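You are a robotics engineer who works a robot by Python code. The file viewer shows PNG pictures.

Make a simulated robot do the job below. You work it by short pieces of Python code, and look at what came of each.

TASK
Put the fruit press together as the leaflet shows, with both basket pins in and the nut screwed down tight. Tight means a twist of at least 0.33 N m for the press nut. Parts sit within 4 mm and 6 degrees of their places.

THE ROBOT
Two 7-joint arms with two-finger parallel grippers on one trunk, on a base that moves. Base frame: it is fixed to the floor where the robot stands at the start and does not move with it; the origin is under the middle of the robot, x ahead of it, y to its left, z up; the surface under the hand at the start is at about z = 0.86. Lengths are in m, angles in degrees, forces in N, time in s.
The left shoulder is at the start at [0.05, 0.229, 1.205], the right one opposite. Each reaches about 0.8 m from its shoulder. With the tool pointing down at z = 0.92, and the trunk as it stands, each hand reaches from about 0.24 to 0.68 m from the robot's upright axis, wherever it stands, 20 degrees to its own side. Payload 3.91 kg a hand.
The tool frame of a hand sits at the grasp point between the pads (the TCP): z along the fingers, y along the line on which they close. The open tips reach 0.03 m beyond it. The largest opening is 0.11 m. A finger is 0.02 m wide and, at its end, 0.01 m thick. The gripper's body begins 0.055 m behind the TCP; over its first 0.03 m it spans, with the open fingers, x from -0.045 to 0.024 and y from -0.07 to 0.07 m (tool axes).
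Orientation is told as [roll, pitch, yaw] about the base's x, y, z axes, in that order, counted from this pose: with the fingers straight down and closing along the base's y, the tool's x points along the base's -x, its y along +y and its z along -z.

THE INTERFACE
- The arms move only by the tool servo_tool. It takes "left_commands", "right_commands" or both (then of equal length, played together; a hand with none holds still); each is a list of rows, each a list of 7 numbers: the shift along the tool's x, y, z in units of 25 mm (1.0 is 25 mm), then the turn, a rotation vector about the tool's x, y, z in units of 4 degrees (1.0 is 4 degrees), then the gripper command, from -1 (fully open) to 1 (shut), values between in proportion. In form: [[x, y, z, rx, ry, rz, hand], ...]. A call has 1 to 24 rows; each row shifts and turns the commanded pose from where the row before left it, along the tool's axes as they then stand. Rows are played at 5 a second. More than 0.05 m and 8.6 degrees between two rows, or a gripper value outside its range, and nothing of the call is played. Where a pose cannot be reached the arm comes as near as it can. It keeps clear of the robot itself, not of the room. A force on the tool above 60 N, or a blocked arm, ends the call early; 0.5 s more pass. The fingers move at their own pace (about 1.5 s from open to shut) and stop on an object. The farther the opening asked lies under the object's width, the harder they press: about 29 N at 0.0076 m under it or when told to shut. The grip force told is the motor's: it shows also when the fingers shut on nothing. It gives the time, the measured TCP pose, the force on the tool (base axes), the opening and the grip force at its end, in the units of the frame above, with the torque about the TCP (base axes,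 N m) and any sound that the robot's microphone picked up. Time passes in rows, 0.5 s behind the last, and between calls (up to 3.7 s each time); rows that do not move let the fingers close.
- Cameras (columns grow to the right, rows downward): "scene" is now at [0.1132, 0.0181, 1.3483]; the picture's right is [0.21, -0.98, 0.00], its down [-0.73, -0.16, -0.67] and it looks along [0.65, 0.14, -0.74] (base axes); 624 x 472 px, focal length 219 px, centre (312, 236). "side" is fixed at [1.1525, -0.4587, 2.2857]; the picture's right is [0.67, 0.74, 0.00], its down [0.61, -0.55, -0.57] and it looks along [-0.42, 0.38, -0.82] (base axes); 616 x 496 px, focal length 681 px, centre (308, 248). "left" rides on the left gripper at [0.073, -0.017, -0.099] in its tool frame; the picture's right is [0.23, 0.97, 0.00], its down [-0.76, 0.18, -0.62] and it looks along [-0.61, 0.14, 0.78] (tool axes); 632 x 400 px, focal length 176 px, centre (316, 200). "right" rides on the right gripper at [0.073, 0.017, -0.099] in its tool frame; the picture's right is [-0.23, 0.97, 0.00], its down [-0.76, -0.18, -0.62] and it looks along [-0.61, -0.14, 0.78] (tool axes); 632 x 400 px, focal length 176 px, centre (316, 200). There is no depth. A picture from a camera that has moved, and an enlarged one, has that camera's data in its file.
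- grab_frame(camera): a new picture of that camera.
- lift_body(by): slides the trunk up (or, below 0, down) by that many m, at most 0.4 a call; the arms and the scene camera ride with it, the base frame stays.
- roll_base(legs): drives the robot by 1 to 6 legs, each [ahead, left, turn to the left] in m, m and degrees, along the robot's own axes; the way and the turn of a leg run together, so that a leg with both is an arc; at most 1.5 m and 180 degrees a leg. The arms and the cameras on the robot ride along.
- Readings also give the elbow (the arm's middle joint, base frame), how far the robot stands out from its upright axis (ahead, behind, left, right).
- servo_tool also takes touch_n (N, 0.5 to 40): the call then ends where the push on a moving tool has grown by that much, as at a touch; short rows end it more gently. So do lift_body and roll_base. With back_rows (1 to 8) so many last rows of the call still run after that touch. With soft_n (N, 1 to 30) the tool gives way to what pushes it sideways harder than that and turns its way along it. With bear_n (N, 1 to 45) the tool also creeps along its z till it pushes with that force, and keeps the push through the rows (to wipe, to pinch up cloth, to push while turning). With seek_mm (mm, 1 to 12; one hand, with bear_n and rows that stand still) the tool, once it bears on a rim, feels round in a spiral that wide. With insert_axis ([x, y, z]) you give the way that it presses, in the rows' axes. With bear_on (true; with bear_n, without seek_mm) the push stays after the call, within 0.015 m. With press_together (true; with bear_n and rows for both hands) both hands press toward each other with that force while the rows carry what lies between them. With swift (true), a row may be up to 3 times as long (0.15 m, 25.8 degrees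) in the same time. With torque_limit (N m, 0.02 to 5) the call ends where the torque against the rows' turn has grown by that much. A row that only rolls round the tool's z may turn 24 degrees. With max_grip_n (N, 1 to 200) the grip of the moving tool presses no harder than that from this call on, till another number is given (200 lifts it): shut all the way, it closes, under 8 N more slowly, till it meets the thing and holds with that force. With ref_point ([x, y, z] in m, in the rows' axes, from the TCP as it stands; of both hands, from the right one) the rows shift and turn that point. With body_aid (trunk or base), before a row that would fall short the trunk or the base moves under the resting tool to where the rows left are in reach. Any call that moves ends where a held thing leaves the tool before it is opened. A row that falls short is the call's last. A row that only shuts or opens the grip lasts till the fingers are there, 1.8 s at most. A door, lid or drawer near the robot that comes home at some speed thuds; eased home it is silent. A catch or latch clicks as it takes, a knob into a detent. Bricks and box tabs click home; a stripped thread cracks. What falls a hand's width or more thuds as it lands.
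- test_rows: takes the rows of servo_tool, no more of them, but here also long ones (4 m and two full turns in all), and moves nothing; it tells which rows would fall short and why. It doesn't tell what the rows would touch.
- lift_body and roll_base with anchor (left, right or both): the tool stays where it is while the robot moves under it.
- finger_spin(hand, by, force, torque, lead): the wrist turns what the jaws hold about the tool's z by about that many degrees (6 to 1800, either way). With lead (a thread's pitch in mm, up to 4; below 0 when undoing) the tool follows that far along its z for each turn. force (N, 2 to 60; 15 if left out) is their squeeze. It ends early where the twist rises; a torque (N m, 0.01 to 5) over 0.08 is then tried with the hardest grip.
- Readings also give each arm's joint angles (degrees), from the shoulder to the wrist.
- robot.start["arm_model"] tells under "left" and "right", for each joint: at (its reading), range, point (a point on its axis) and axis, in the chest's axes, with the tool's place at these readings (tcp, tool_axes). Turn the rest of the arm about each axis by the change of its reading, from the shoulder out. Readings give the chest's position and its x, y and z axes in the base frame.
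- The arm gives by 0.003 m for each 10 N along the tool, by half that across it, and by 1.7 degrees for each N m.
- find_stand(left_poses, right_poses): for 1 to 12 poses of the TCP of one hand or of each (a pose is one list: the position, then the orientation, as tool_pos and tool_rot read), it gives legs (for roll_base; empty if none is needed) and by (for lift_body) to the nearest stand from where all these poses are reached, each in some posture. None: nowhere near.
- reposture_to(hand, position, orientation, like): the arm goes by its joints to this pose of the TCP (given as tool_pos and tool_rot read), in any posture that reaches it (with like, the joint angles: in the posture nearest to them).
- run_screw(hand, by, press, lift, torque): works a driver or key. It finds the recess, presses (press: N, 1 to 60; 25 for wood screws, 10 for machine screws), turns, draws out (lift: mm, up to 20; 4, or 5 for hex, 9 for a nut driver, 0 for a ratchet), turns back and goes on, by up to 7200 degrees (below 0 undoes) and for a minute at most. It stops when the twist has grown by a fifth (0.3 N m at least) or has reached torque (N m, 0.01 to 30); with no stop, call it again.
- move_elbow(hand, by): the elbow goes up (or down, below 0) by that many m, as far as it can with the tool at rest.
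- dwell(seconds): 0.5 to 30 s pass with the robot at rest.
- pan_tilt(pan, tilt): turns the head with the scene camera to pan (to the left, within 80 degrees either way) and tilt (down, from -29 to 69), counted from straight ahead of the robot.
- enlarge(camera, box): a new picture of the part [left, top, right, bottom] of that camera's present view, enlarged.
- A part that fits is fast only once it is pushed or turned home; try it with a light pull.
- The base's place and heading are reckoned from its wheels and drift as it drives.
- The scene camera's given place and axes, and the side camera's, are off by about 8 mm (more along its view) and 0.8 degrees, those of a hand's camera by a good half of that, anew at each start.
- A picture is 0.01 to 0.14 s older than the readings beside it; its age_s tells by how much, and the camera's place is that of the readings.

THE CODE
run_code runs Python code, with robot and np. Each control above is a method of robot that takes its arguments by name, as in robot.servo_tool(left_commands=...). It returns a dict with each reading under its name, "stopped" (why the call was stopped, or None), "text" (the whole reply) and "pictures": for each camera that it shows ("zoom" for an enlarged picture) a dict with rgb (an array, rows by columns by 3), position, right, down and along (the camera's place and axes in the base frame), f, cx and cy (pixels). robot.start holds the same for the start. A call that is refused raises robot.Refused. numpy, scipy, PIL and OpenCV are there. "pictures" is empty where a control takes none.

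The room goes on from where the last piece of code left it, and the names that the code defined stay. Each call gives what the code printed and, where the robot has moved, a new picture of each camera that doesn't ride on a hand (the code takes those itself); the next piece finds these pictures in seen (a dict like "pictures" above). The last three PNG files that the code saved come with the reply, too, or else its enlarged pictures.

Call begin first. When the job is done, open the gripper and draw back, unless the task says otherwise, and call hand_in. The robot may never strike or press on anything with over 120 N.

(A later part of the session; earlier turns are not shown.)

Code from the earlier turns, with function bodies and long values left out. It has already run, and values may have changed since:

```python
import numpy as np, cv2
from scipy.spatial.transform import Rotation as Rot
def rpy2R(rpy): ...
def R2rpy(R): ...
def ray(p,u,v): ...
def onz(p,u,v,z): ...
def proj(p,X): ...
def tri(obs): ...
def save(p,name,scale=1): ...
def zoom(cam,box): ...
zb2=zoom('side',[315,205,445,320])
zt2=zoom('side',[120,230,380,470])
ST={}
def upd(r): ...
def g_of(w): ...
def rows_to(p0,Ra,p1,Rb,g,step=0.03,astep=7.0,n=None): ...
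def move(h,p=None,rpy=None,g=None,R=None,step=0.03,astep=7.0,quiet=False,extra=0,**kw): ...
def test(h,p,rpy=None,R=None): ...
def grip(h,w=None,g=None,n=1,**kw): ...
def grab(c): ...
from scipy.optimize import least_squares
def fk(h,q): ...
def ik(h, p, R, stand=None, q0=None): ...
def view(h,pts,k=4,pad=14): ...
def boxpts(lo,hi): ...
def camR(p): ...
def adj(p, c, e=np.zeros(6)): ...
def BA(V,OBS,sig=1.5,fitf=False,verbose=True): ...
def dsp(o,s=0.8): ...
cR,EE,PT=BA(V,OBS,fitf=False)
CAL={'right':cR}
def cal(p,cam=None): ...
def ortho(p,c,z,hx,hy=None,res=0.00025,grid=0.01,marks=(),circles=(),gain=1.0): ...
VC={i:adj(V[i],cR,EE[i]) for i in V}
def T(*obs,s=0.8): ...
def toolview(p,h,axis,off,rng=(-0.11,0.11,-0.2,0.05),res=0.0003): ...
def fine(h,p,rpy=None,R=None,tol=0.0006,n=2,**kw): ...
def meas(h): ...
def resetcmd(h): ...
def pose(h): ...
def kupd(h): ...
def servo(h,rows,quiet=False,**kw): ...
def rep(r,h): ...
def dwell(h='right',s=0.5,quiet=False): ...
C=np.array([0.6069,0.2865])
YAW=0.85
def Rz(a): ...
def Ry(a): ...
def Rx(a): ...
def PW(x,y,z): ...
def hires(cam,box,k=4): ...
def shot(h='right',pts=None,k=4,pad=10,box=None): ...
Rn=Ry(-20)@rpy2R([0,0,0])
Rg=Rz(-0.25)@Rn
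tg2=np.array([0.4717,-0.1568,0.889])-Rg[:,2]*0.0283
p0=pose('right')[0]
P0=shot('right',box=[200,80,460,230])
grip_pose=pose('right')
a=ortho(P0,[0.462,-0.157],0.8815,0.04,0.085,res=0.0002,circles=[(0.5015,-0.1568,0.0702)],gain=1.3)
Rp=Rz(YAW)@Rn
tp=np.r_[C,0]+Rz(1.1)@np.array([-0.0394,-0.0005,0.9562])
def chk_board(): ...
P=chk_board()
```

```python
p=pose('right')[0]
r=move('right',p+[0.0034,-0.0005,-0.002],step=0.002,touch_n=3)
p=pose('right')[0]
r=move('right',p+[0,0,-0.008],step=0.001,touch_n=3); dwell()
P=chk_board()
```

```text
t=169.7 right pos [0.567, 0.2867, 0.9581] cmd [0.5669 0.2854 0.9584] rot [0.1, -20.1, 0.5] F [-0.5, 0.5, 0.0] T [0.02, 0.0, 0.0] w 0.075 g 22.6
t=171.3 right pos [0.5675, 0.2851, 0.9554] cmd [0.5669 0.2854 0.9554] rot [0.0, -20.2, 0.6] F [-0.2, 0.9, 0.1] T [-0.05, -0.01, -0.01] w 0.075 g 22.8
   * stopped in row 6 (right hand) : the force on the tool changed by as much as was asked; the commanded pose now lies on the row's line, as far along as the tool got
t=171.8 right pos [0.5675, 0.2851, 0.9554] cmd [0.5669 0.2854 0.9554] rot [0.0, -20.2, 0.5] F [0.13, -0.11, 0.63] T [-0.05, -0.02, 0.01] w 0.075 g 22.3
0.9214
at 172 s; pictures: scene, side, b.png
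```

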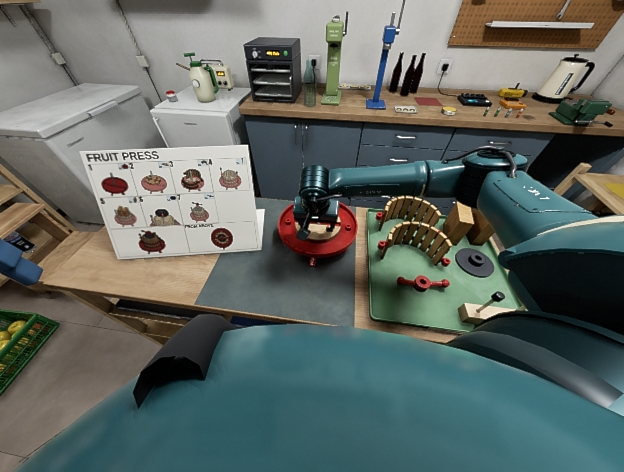

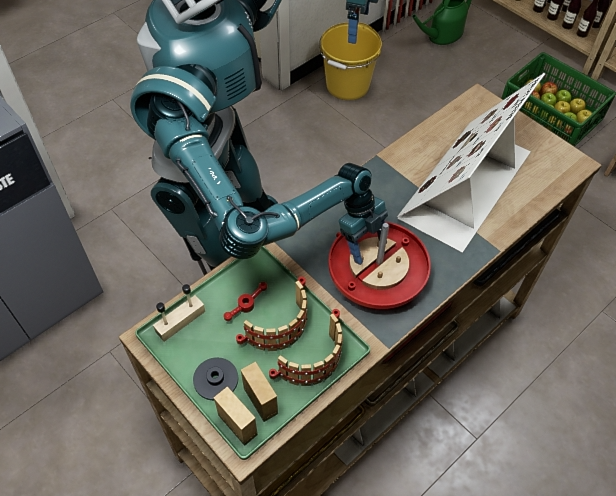

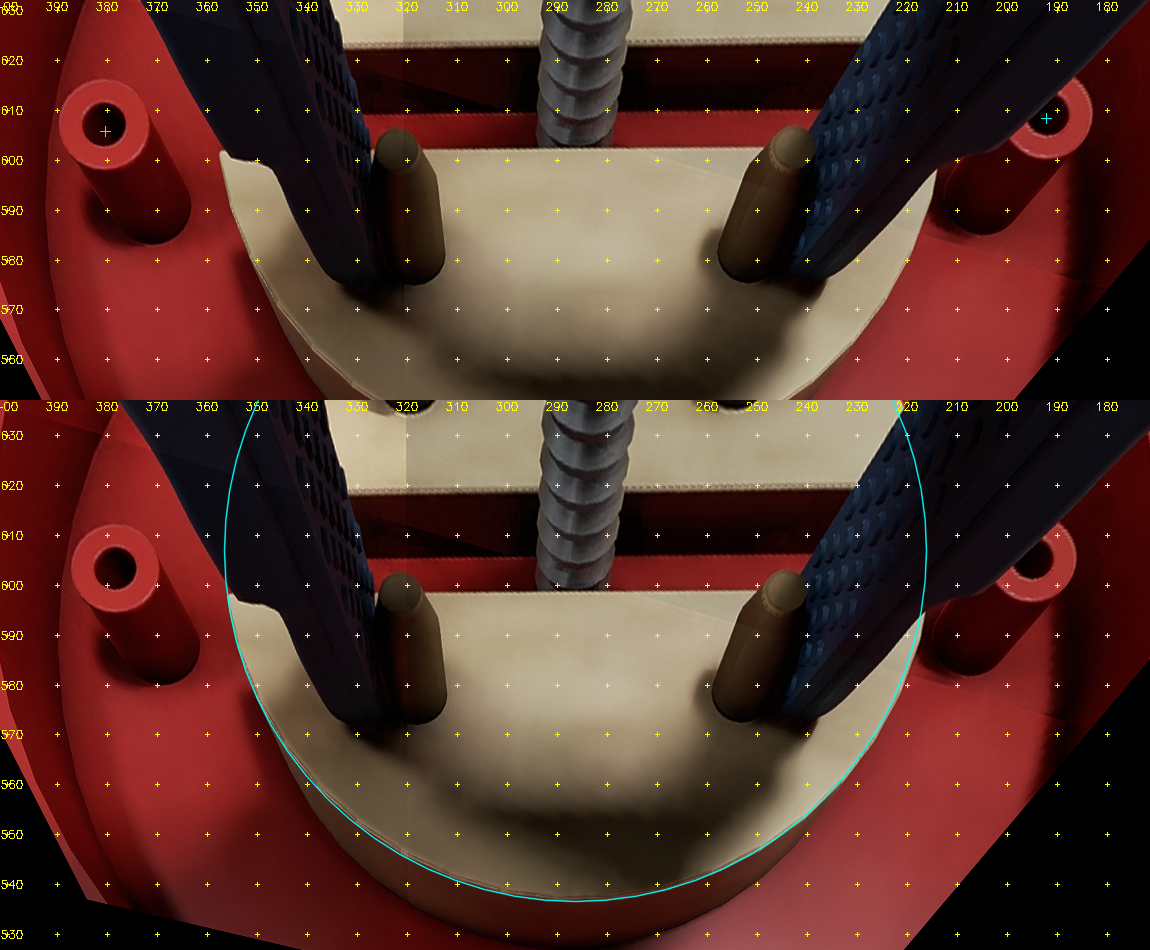

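```python
grip('right',w=0.092,n=2)
p,R=pose('right')
move('right',p-R[:,2]*0.02+[0,0,0.01],step=0.008,quiet=True)
move('right',[0.545,0.286,1.05],step=0.02,quiet=True)
move('right',[0.54,0.286,1.13],R=rpy2R([0,0,0]),step=0.02,quiet=True)
move('right',[0.64,0.24,1.14],[0,0,-10]); dwell(quiet=True)
P=shot('right',pts=boxpts([0.53,0.18,0.92],[0.69,0.39,0.92]),k=5)
VC[12]=P
save(ortho(P,C,0.9215,0.085,0.115,res=0.0002,marks=[PT['sockL'],PT['sockR']]+[PW(a*0.030,b*0.032,0) for a in(1,-1) for b in(1,-1)],circles=[(C[0],C[1],0.0702)]),'a.png')
```

```text
t=172.7 right pos [0.5675, 0.2852, 0.9554] cmd [0.5669 0.2854 0.9554] rot [0.0, -20.2, 0.6] F [-0.36, 0.09, -0.25] T [0.0, 0.06, -0.01] w 0.0921 g 0.0
t=177.8 right pos [0.639, 0.2408, 1.1405] cmd [0.6397 0.2403 1.1402] rot [0.1, 0.3, -9.9] F [-0.1, 0.5, 0.6] T [0.05, 0.02, 0.0] w 0.0921 g 0.0
at 178 s; pictures: scene, side, a.png
```

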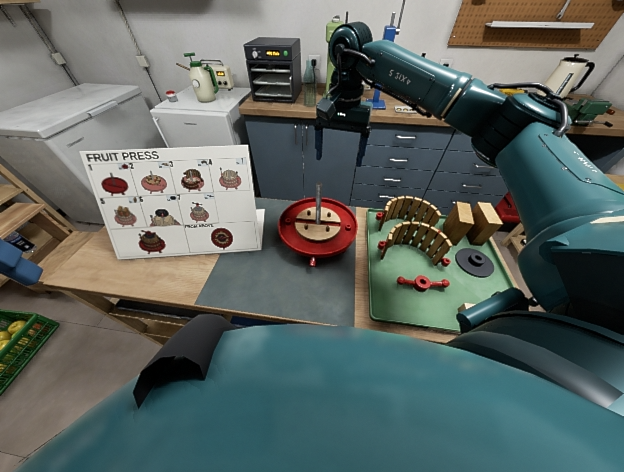

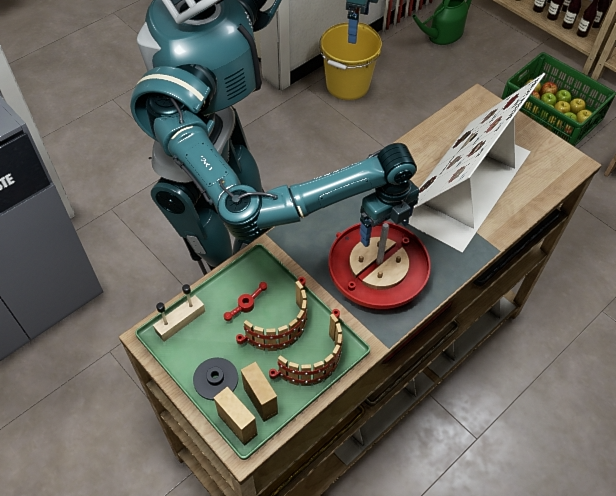

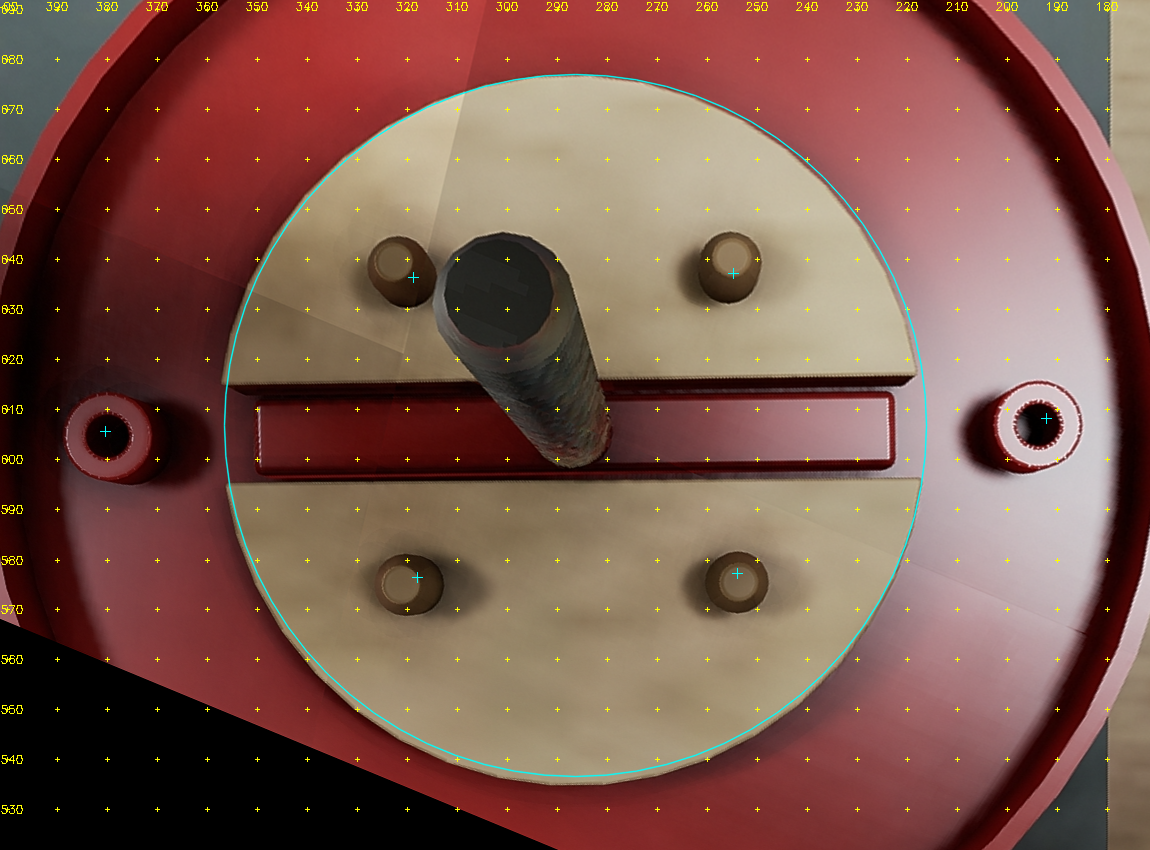

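```python
Rb=rpy2R([0,0,-90.2])
move('right',[0.70,0.05,1.12],R=Rb,g=g_of(0.04),quiet=True)
move('right',[0.7215,0.008,1.01],R=Rb,step=0.02); dwell(quiet=True); print(ST['right_joint angles'])
P=shot('right',box=[100,0,416,240]); save(P,'a.png')
save(ortho(P,[0.685,0.008],0.959,0.055,0.11,res=0.0002,circles=[(0.6453,0.0084,0.072),(0.6453,0.0084,0.080)],gain=1.2),'b.png')
```

```text
t=183.1 right pos [0.7217, 0.0083, 1.0106] cmd [0.7216 0.0081 1.0103] rot [0.1, -0.2, -90.1] F [0.1, 0.7, 0.2] T [-0.02, 0.02, 0.0] w 0.0399 g 0.1
[72.6, 63.8, -74.6, 63.2, -96.8, 86.2, -61.2]
at 184 s; pictures: scene, side, a.png, b.png
```

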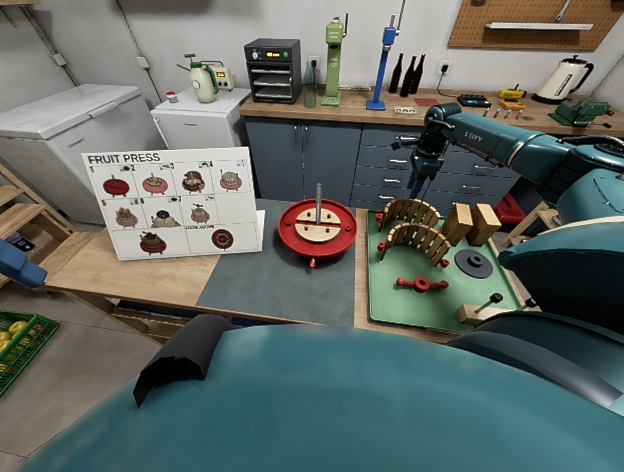

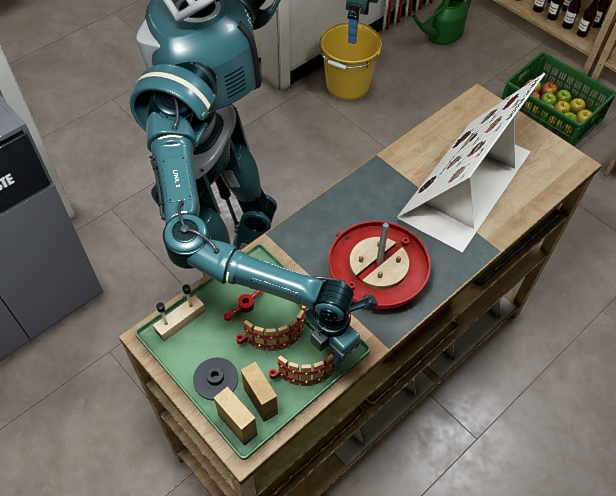

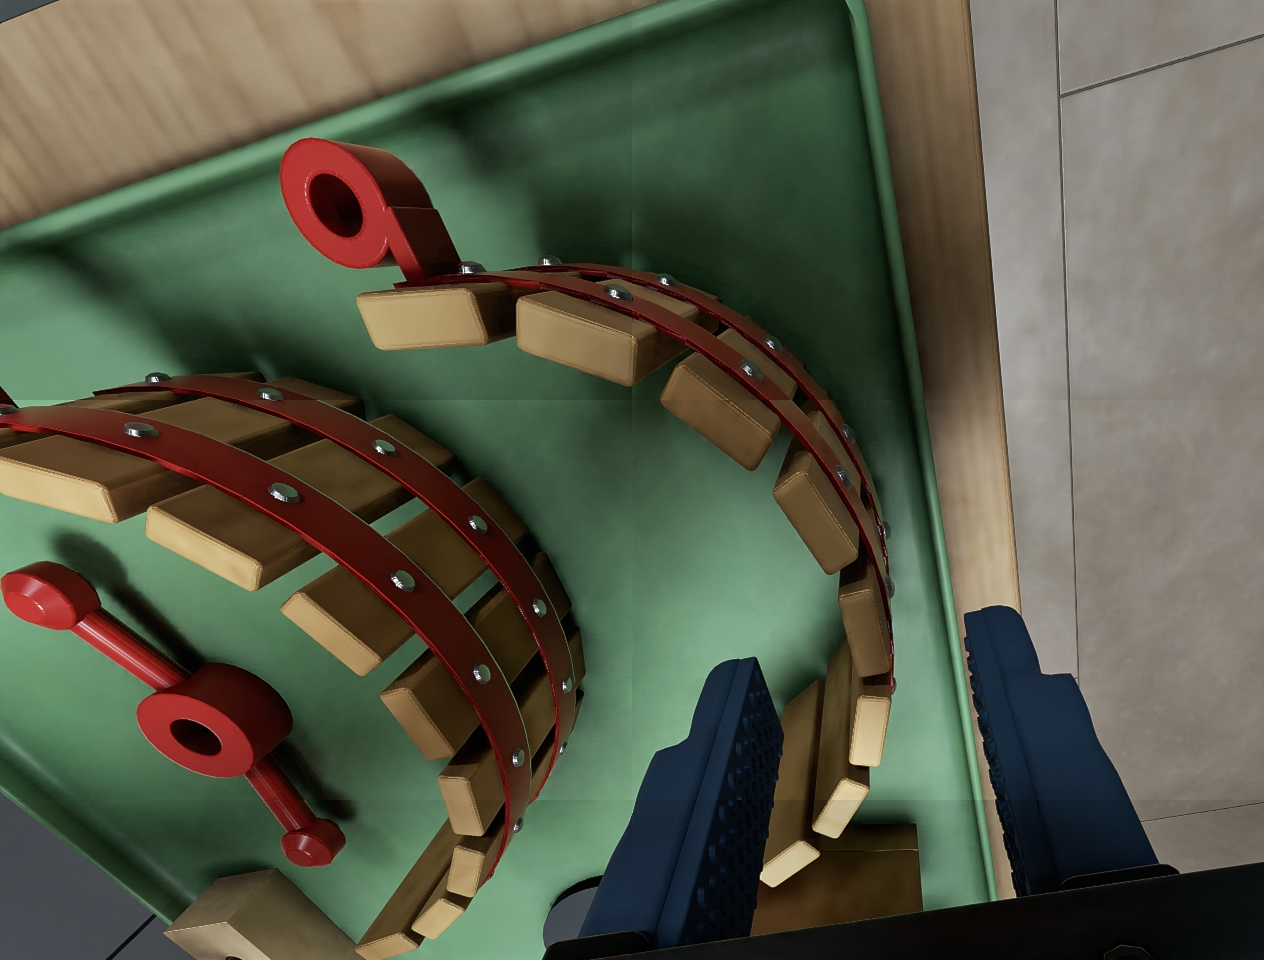

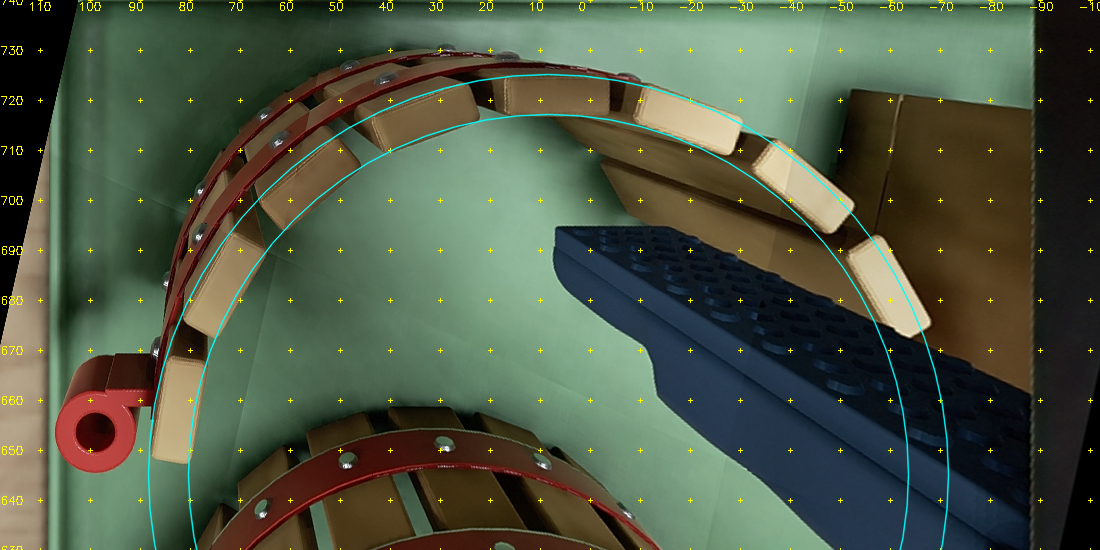

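```python
move('right',[0.7222,0.0077,0.954],R=Rb,step=0.005,touch_n=4)
grip('right',g=1,max_grip_n=200); dwell()
grip_pose=pose('right')
P0=shot('right',box=[100,0,416,240])
a=ortho(P0,[0.685,0.008],0.959,0.055,0.11,res=0.0002,circles=[(0.6453,0.0084,0.072),(0.6453,0.0084,0.080)],gain=1.2)
if 0.005<ST['right_width']<0.015:
    move('right',grip_pose[0]+[0,0,0.02],step=0.005); dwell(s=1.5)
    P1=shot('right',box=[100,0,416,240]); Q=dict(P0); Q['rgb']=P1['rgb']
    b=ortho(Q,[0.685,0.008],0.959,0.055,0.11,res=0.0002,circles=[(0.6453,0.0084,0.072),(0.6453,0.0084,0.080)],gain=1.2)
    save(np.vstack([a,b]),'b.png'); save(P1,'a.png')
```

```text
t=186.4 right pos [0.721, 0.006, 0.9537] cmd [0.7218 0.0071 0.9539] rot [0.1, -0.2, -90.1] F [0.8, 0.2, 0.9] T [0.02, 0.03, 0.0] w 0.0399 g 0.2
t=187.6 right pos [0.7209, 0.0059, 0.9538] cmd [0.7218 0.0071 0.9539] rot [0.2, -0.1, -90.2] F [0.17, -0.24, -0.21] T [-0.03, 0.04, 0.01] w 0.0082 g 29.2
t=188.1 right pos [0.7209, 0.0059, 0.9538] cmd [0.7218 0.0071 0.9539] rot [0.2, -0.1, -90.2] F [0.28, -0.16, -0.62] T [-0.01, 0.02, 0.0] w 0.0082 g 28.7
t=189.3 right pos [0.7216, 0.0074, 0.9735] cmd [0.7217 0.0072 0.9738] rot [0.3, -0.1, -90.2] F [-0.3, -0.2, -2.4] T [-0.03, -0.03, 0.05] w 0.0082 g 28.4
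t=190.8 right pos [0.7216, 0.0077, 0.9732] cmd [0.7217 0.0072 0.9738] rot [0.2, -0.1, -90.2] F [-0.01, -0.03, -2.34] T [0.01, -0.1, 0.02] w 0.0082 g 29.1
at 191 s; pictures: scene, side, b.png, a.png
```

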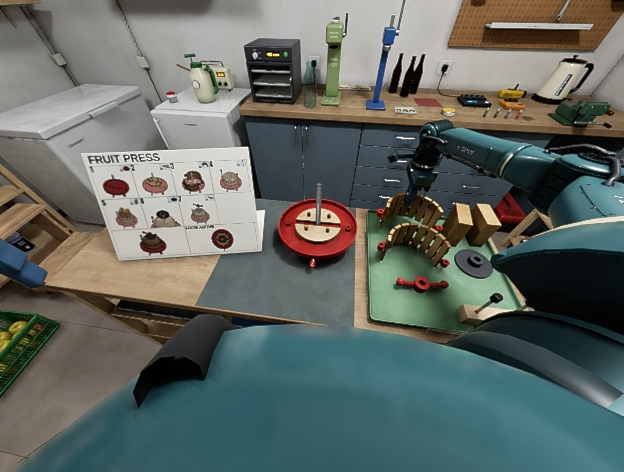

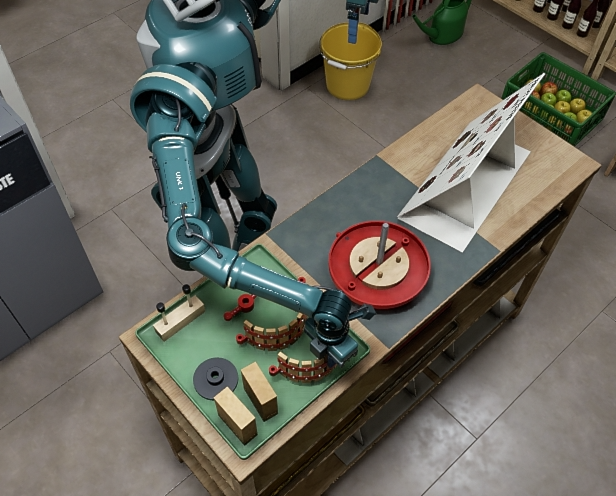

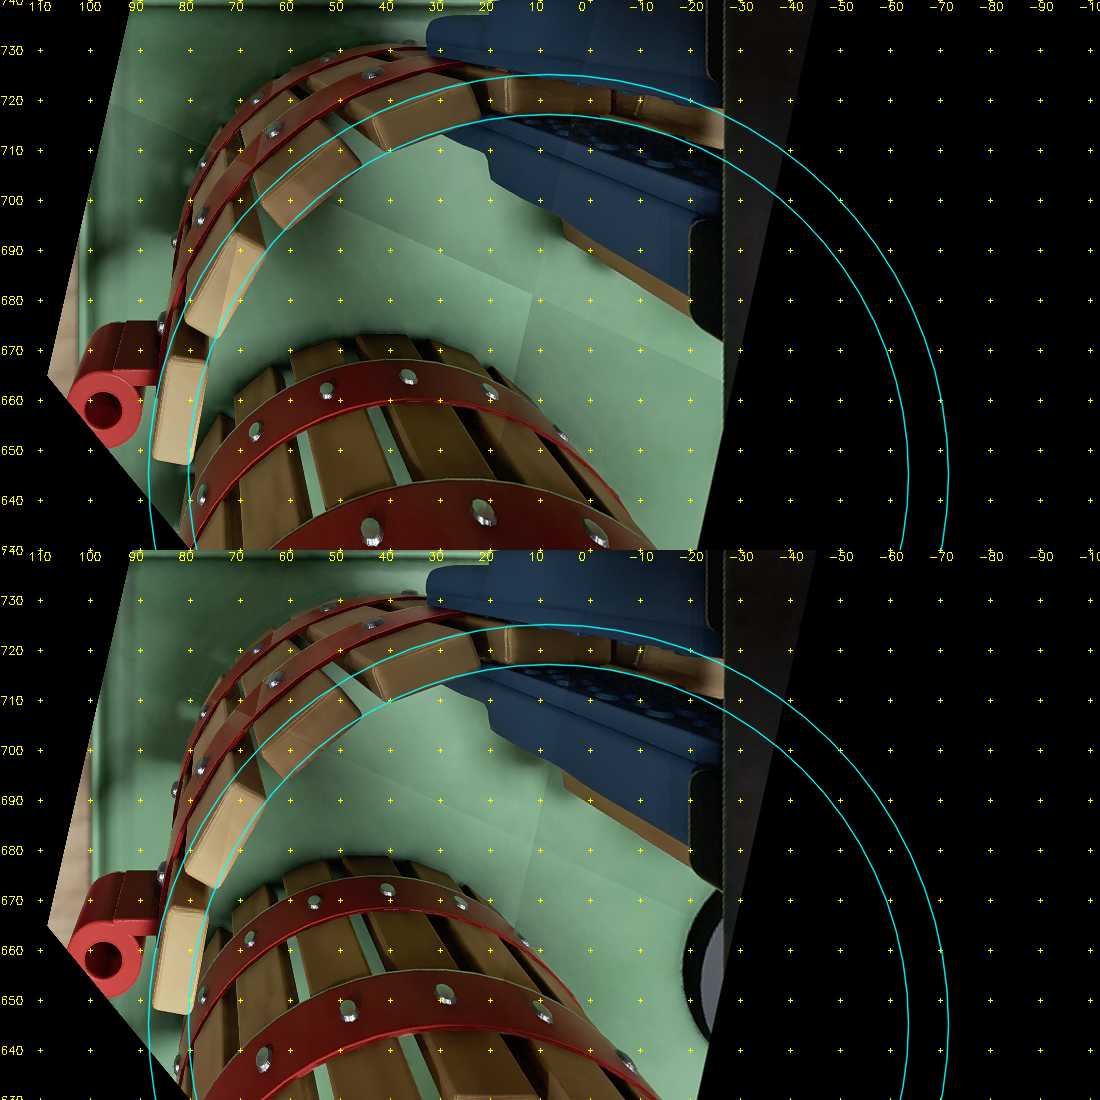

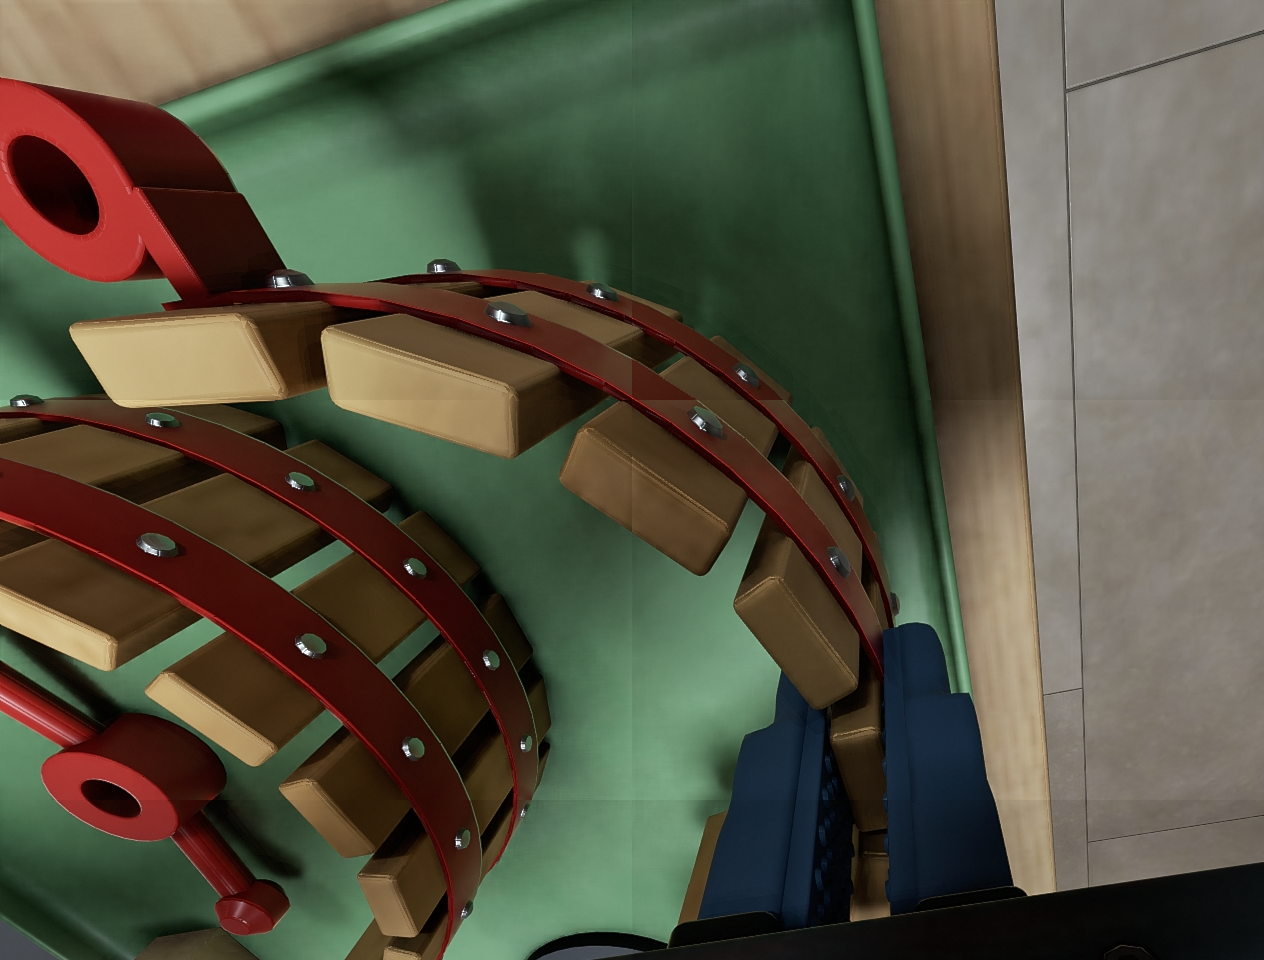

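```python
Rp=rpy2R([0,0,-90.2+0.2+YAW])
tp=np.r_[C,0]+Rz(YAW+0.2)@np.array([0.0765,-0.0006,0.994])
move('right',[0.7217,0.0072,1.075],step=0.02,quiet=True)
move('right',[0.714,tp[1],1.075],R=Rp,step=0.02); print(ST['right_joint angles'])
move('right',tp+[0.020,0,0.035],R=Rp,step=0.008,quiet=True)
move('right',tp+[0.018,0,0.005],R=Rp,step=0.004,touch_n=3); dwell()
P=shot('right',box=[0,0,416,240],k=3); save(P,'a.png')
save(zoom('side',[330,200,450,320]),'b.png')
save(zoom('scene',[270,175,374,275]),'c.png')
```

```text
t=195.9 right pos [0.7131, 0.2881, 1.0753] cmd [0.7135 0.2878 1.0752] rot [0.0, 0.2, -89.4] F [0.0, 0.0, -2.6] T [-0.01, -0.04, 0.03] w 0.0082 g 29.3
[85.6, 25.2, -74.4, 42.3, -102.8, 96.1, -44.6]
t=199.6 right pos [0.7019, 0.2862, 0.9996] cmd [0.7015 0.287  0.9992] rot [0.1, 0.3, -88.8] F [-0.3, 0.7, -2.0] T [-0.02, -0.08, -0.01] w 0.0082 g 29.4
t=200.1 right pos [0.7018, 0.2862, 0.9996] cmd [0.7015 0.287  0.9992] rot [0.1, 0.3, -88.8] F [-0.12, 0.25, -2.34] T [-0.03, -0.08, -0.04] w 0.0082 g 28.6
at 200 s; pictures: scene, side, a.png, b.png, c.png
```

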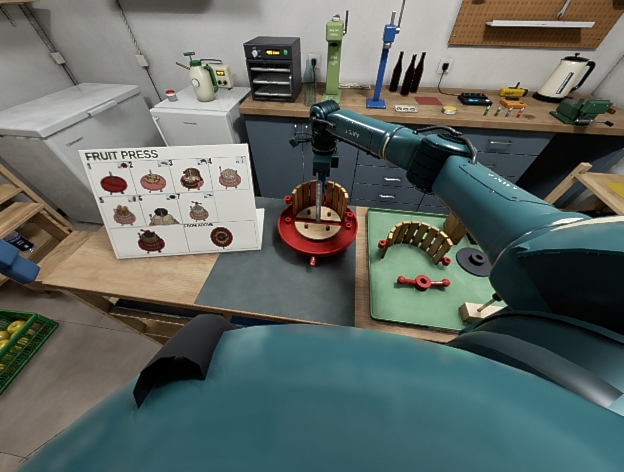

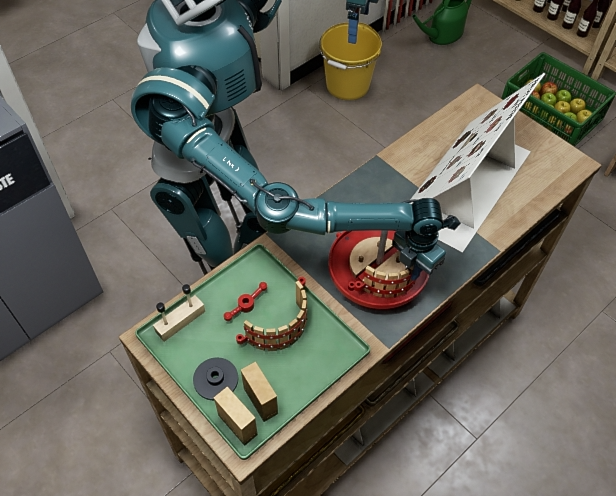

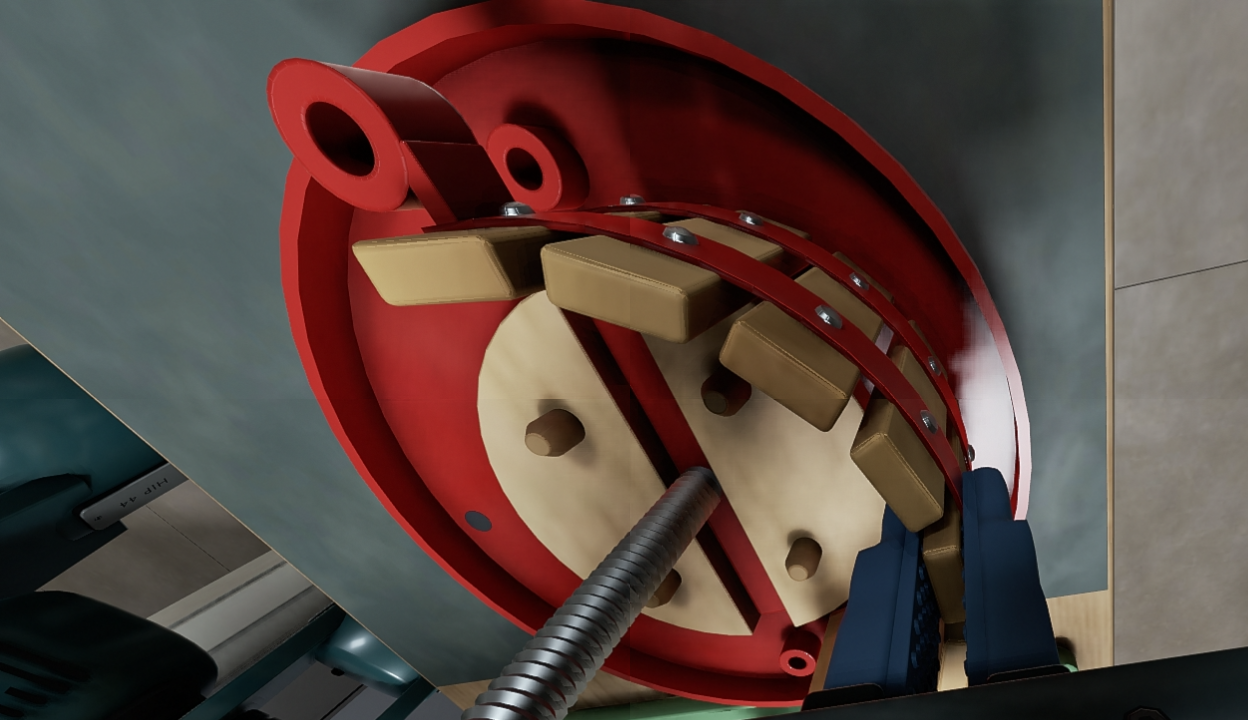

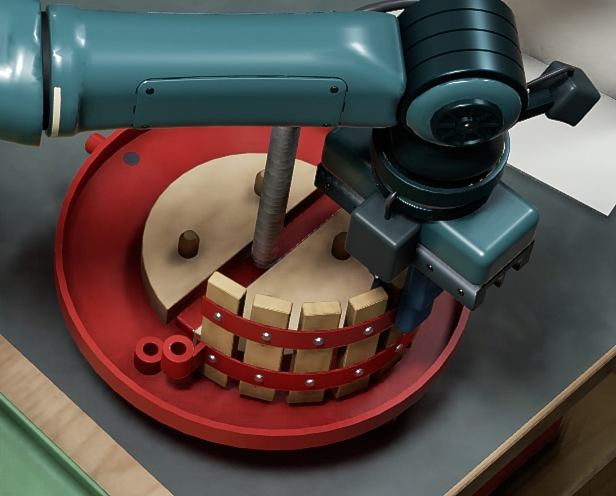

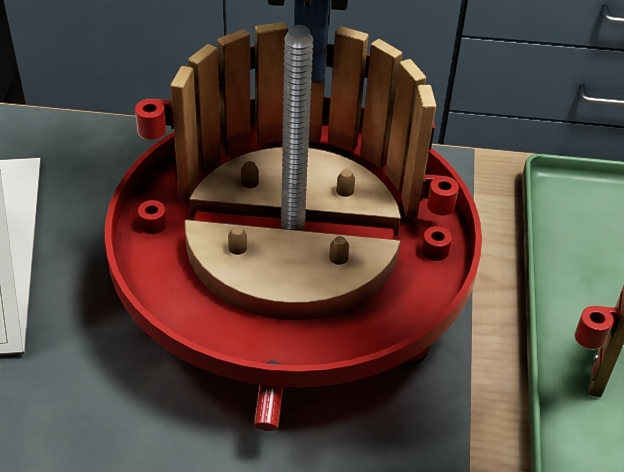

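```python
LM={'sockL':PW(0,0.09415,0.9187),'sockR':PW(0,-0.09415,0.9187),'drain':np.array([0.4989,0.2848,0.9060]),'spin':np.r_[C,1.0665]}
def reg(P,obs,sp=1.2,sr=0.2,sig=1.0,verbose=True):
    X=np.array([LM[k] if isinstance(k,str) else k for k,_ in obs]); U=np.array([u for _,u in obs],float)
    def mk(e):
        q=dict(P); q['position']=np.array(P['position'])+e[:3]/1000; Rc=Rot.from_rotvec(np.radians(e[3:])).as_matrix()@camR(P); q['right'],q['down'],q['along']=Rc.T; return q
    s=least_squares(lambda e:np.r_[e[:3]/sp,e[3:]/sr,((proj(mk(e),X)-U)/sig).ravel()],np.zeros(6))
    q=mk(s.x)
    if verbose: print('reg',s.x.round(2),'res',(proj(q,X)-U).round(1).tolist())
    return q
Q=reg(P,[('sockL',(524,169)),('sockR',(796,663)),('drain',(479,521))],sig=1.5)
print(Q['position'],P0['position'])
def loc(X): return (Rz(-YAW)@(np.array(X)-np.r_[C,0])*1000).round(1)
for dz in (0.1067,0.1077,0.1087): print(loc(onz(Q,338,139,Q['position'][2]-dz)))
print(loc(onz(Q,352,243,Q['position'][2]-0.0923)),loc(onz(Q,388,305,Q['position'][2]-0.0923)))
move('right',tp+[0.0005,0,0.0035],R=Rp,step=0.002,touch_n=3); dwell()
P=shot('right',box=[60,0,376,240],k=4); save(P,'a.png')
sd=zoom('side',[330,215,433,298]); save(sd,'b.png')
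sc=zoom('scene',[270,185,374,264]); save(sc,'c.png')
```

```text
reg [-0.01  0.86 -0.15  0.15  0.12 -0.02] res [[0.2, 0.2], [1.2, -1.7], [-1.5, 0.7]]
[0.7167 0.3566 1.0985] [0.7367 0.0762 1.0518]
[ 19.5  92.9 991.8]
[ 18.6  93.1 990.8]
[ 17.8  93.3 989.8]
[  23.3   79.7 1006.2] [  21.5   71.8 1006.2]
t=202.3 right pos [0.6836, 0.2893, 0.9975] cmd [0.6838 0.2878 0.9975] rot [0.3, -0.3, -89.3] F [0.4, 0.0, -2.8] T [-0.02, -0.09, -0.01] w 0.0082 g 29.2
t=202.8 right pos [0.6838, 0.289, 0.9974] cmd [0.6838 0.2878 0.9975] rot [0.3, -0.3, -89.4] F [-0.09, -0.4, -2.19] T [0.0, -0.09, -0.02] w 0.0082 g 28.7
at 203 s; pictures: scene, side, a.png, b.png, c.png
```

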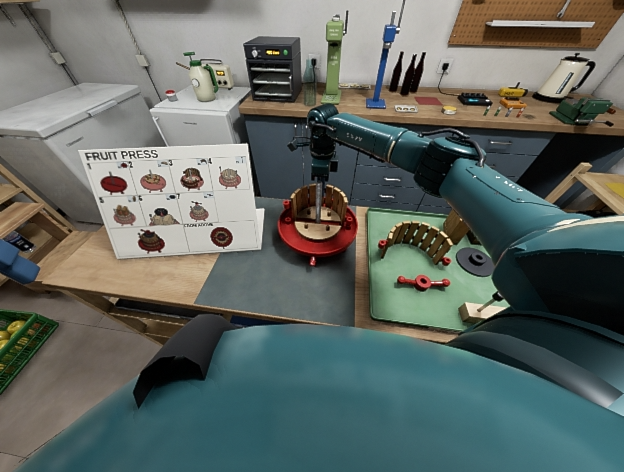

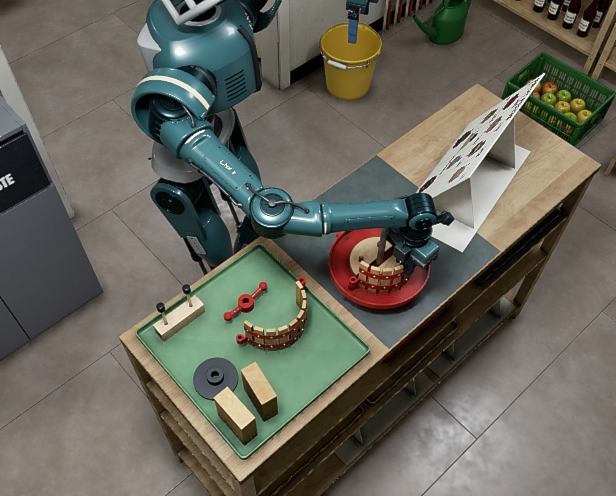

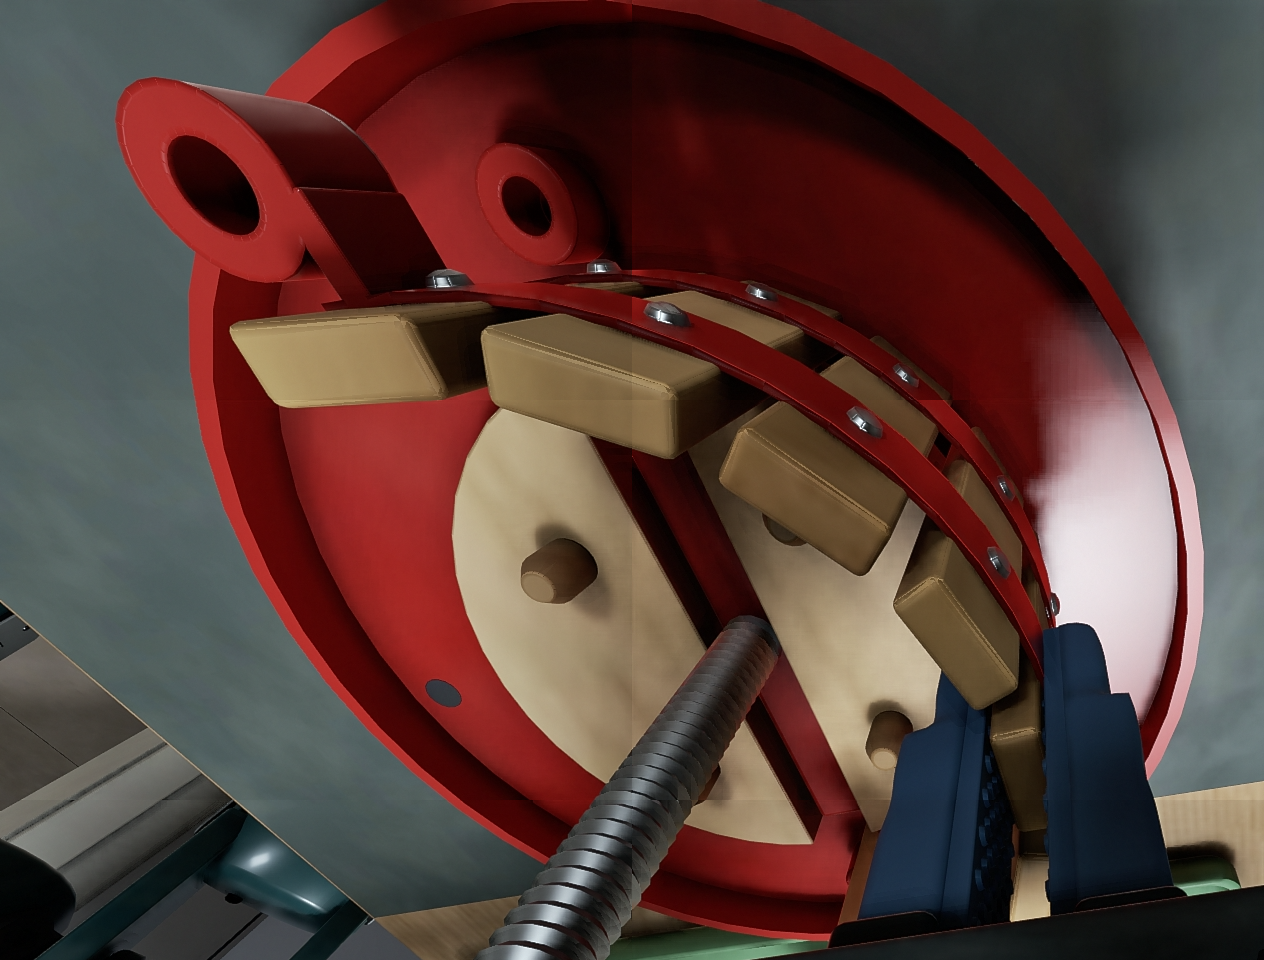

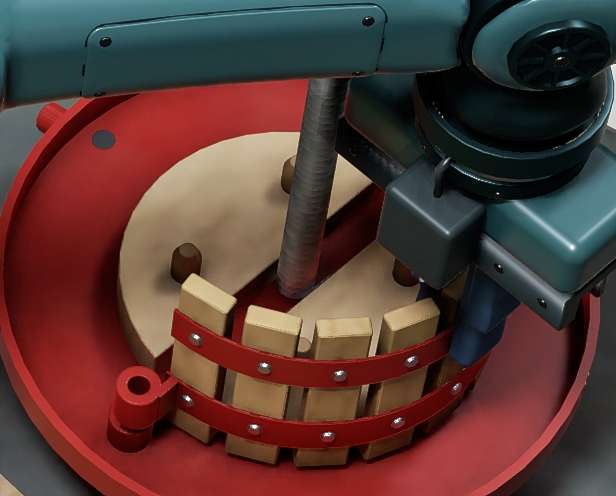

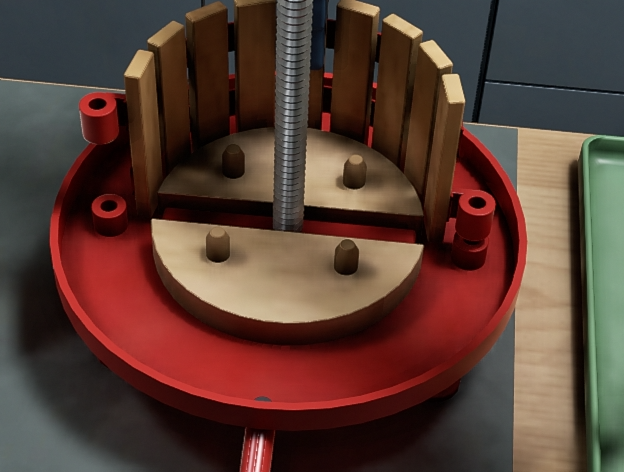

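```python
Q=reg(P,[('sockL',(527,206)),('drain',(444,693))],sig=1.5)
print(loc(onz(Q,213,186,Q['position'][2]-0.1077)))
p=pose('right')[0]
move('right',p+[0,0,-0.008],step=0.001,touch_n=4); dwell()
P=shot('right',box=[60,0,376,240],k=4); save(P,'a.png',0.75)
sd=zoom('side',[330,215,433,298]); save(sd,'b.png',1.5)
```

```text
reg [ 0.26  0.63  1.27 -0.01  0.12  0.02] res [[0.2, -0.6], [-0.2, 1.2]]
[  1.9  94.2 987.7]
t=204.7 right pos [0.6845, 0.2873, 0.9938] cmd [0.6838 0.2878 0.9938] rot [0.0, -0.2, -89.3] F [-1.2, 0.7, -1.3] T [0.01, -0.08, 0.0] w 0.0082 g 29.5
   * stopped in row 7 (right hand) : the force on the tool changed by as much as was asked; the commanded pose now lies on the row's line, as far along as the tool got
t=205.2 right pos [0.6847, 0.2873, 0.9939] cmd [0.6838 0.2878 0.9938] rot [0.1, -0.2, -89.3] F [0.51, 0.27, -2.05] T [-0.03, -0.08, 0.0] w 0.0082 g 29.3
at 205 s; pictures: scene, side, a.png, b.png
```

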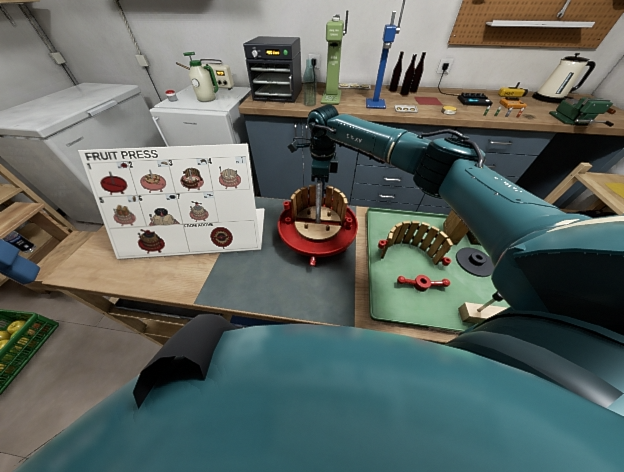

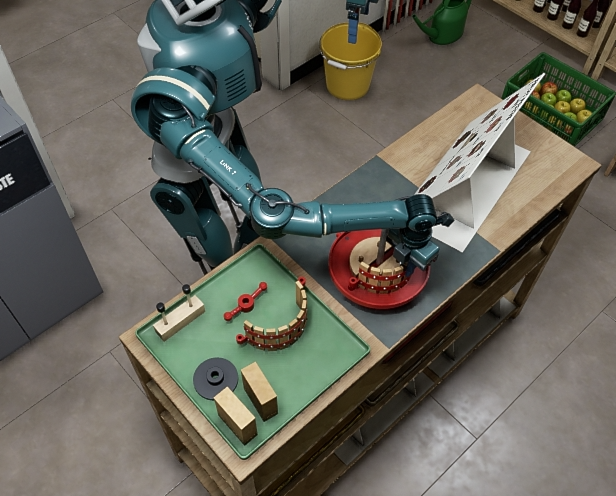

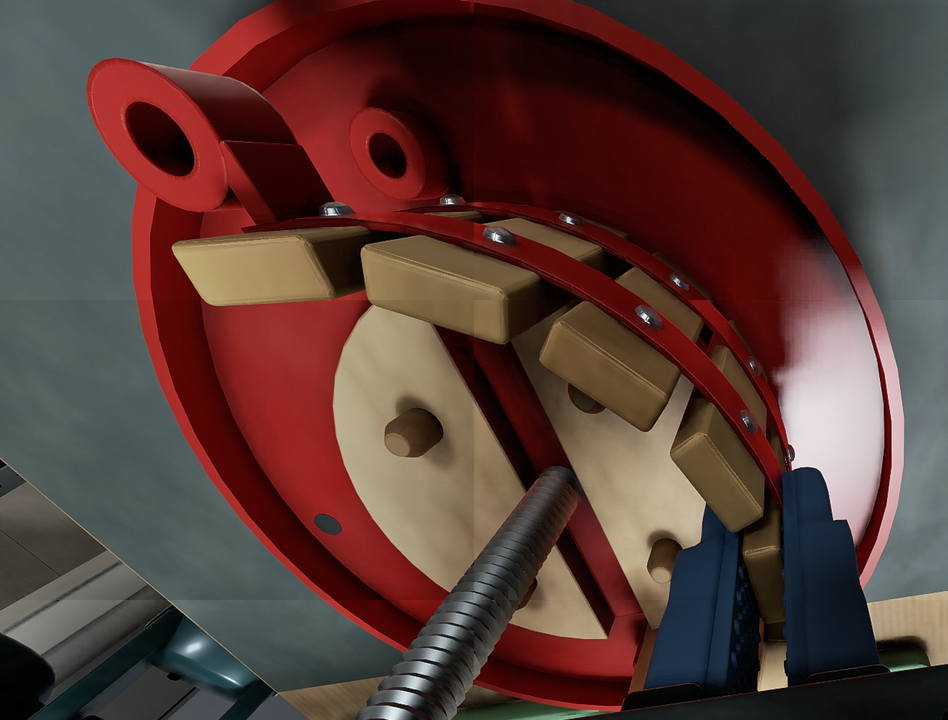

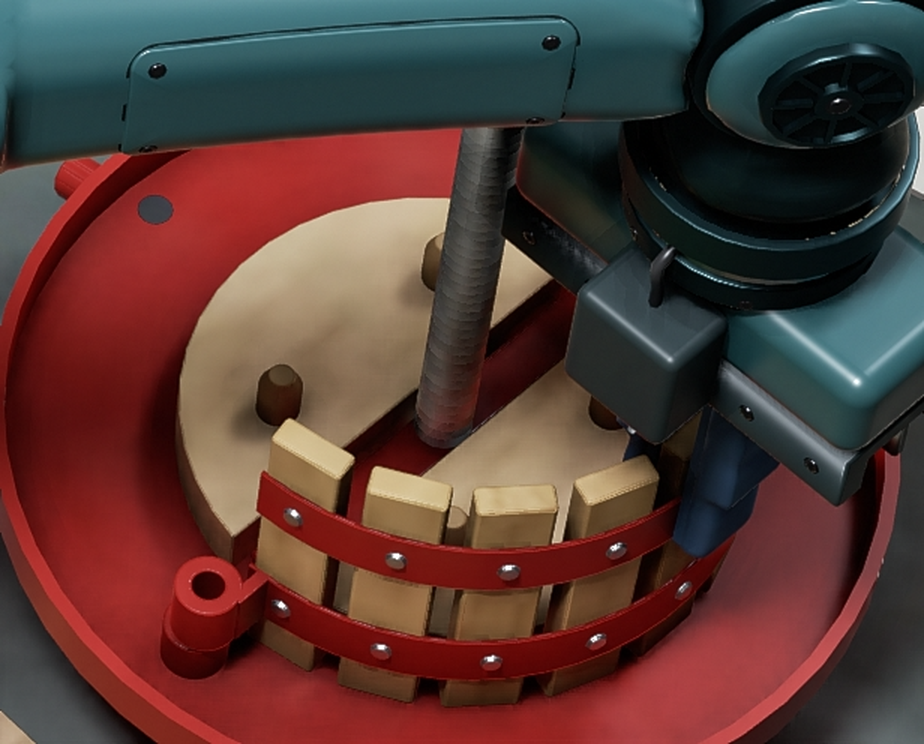

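```python
obs=[(zb2,LM['sockL'],(418,151)),(zb2,LM['sockR'],(186,343)),(zb2,LM['spin'],(333,87)),(zb2,LM['drain'],(167,144))]+[(zt2,PT[n],uv) for n,uv in dict(Ahi=(415,103),Alo=(287,223),Bhi=(486,170),Blo=(356,295),nut=(299,146),plate=(235,298)).items()]
def f(c): return np.r_[c[:3]/10,c[3:]/1,np.concatenate([(proj(adj(p,c),X)-uv)/(0.7 if p is zb2 else 1.5) for p,X,uv in obs])]
s=least_squares(f,np.zeros(6)); print(s.x,s.fun[6:].round(1)); CAL['side']=s.x
def zs(box): z=zoom('side',box); return adj(z,CAL['side'])
sdc=adj(sd,CAL['side'])
print('lo lug',loc(onz(sdc,(209.5)/1.5-0.5,(585.5)/1.5-0.5,0.9400)))
Q=reg(P,[('sockL',(387/0.75,155/0.75)),('drain',(328/0.75,524/0.75))],sig=1.5)
print('hi lug',loc(onz(Q,213,186,Q['position'][2]-0.1077)))
```

```text
[-3.8722  2.2582  0.6694 -0.1114  0.707   0.0734] [ 0.4  0.7  1.3  0.4 -0.7  0.  -0.8 -1.  -0.2  0.4  0.  -1.1 -0.6 -0.
 -0.3 -0.7 -0.2  0.7  0.3  0.2]
lo lug [  2.  -93.8 940. ]
reg [-0.33 -1.04  0.37 -0.13  0.11 -0.05] res [[0.4, 0.2], [-0.7, 0.2]]
hi lug [  2.6  94.3 984.6]
at 205 s; pictures: none, as the robot has not moved
```

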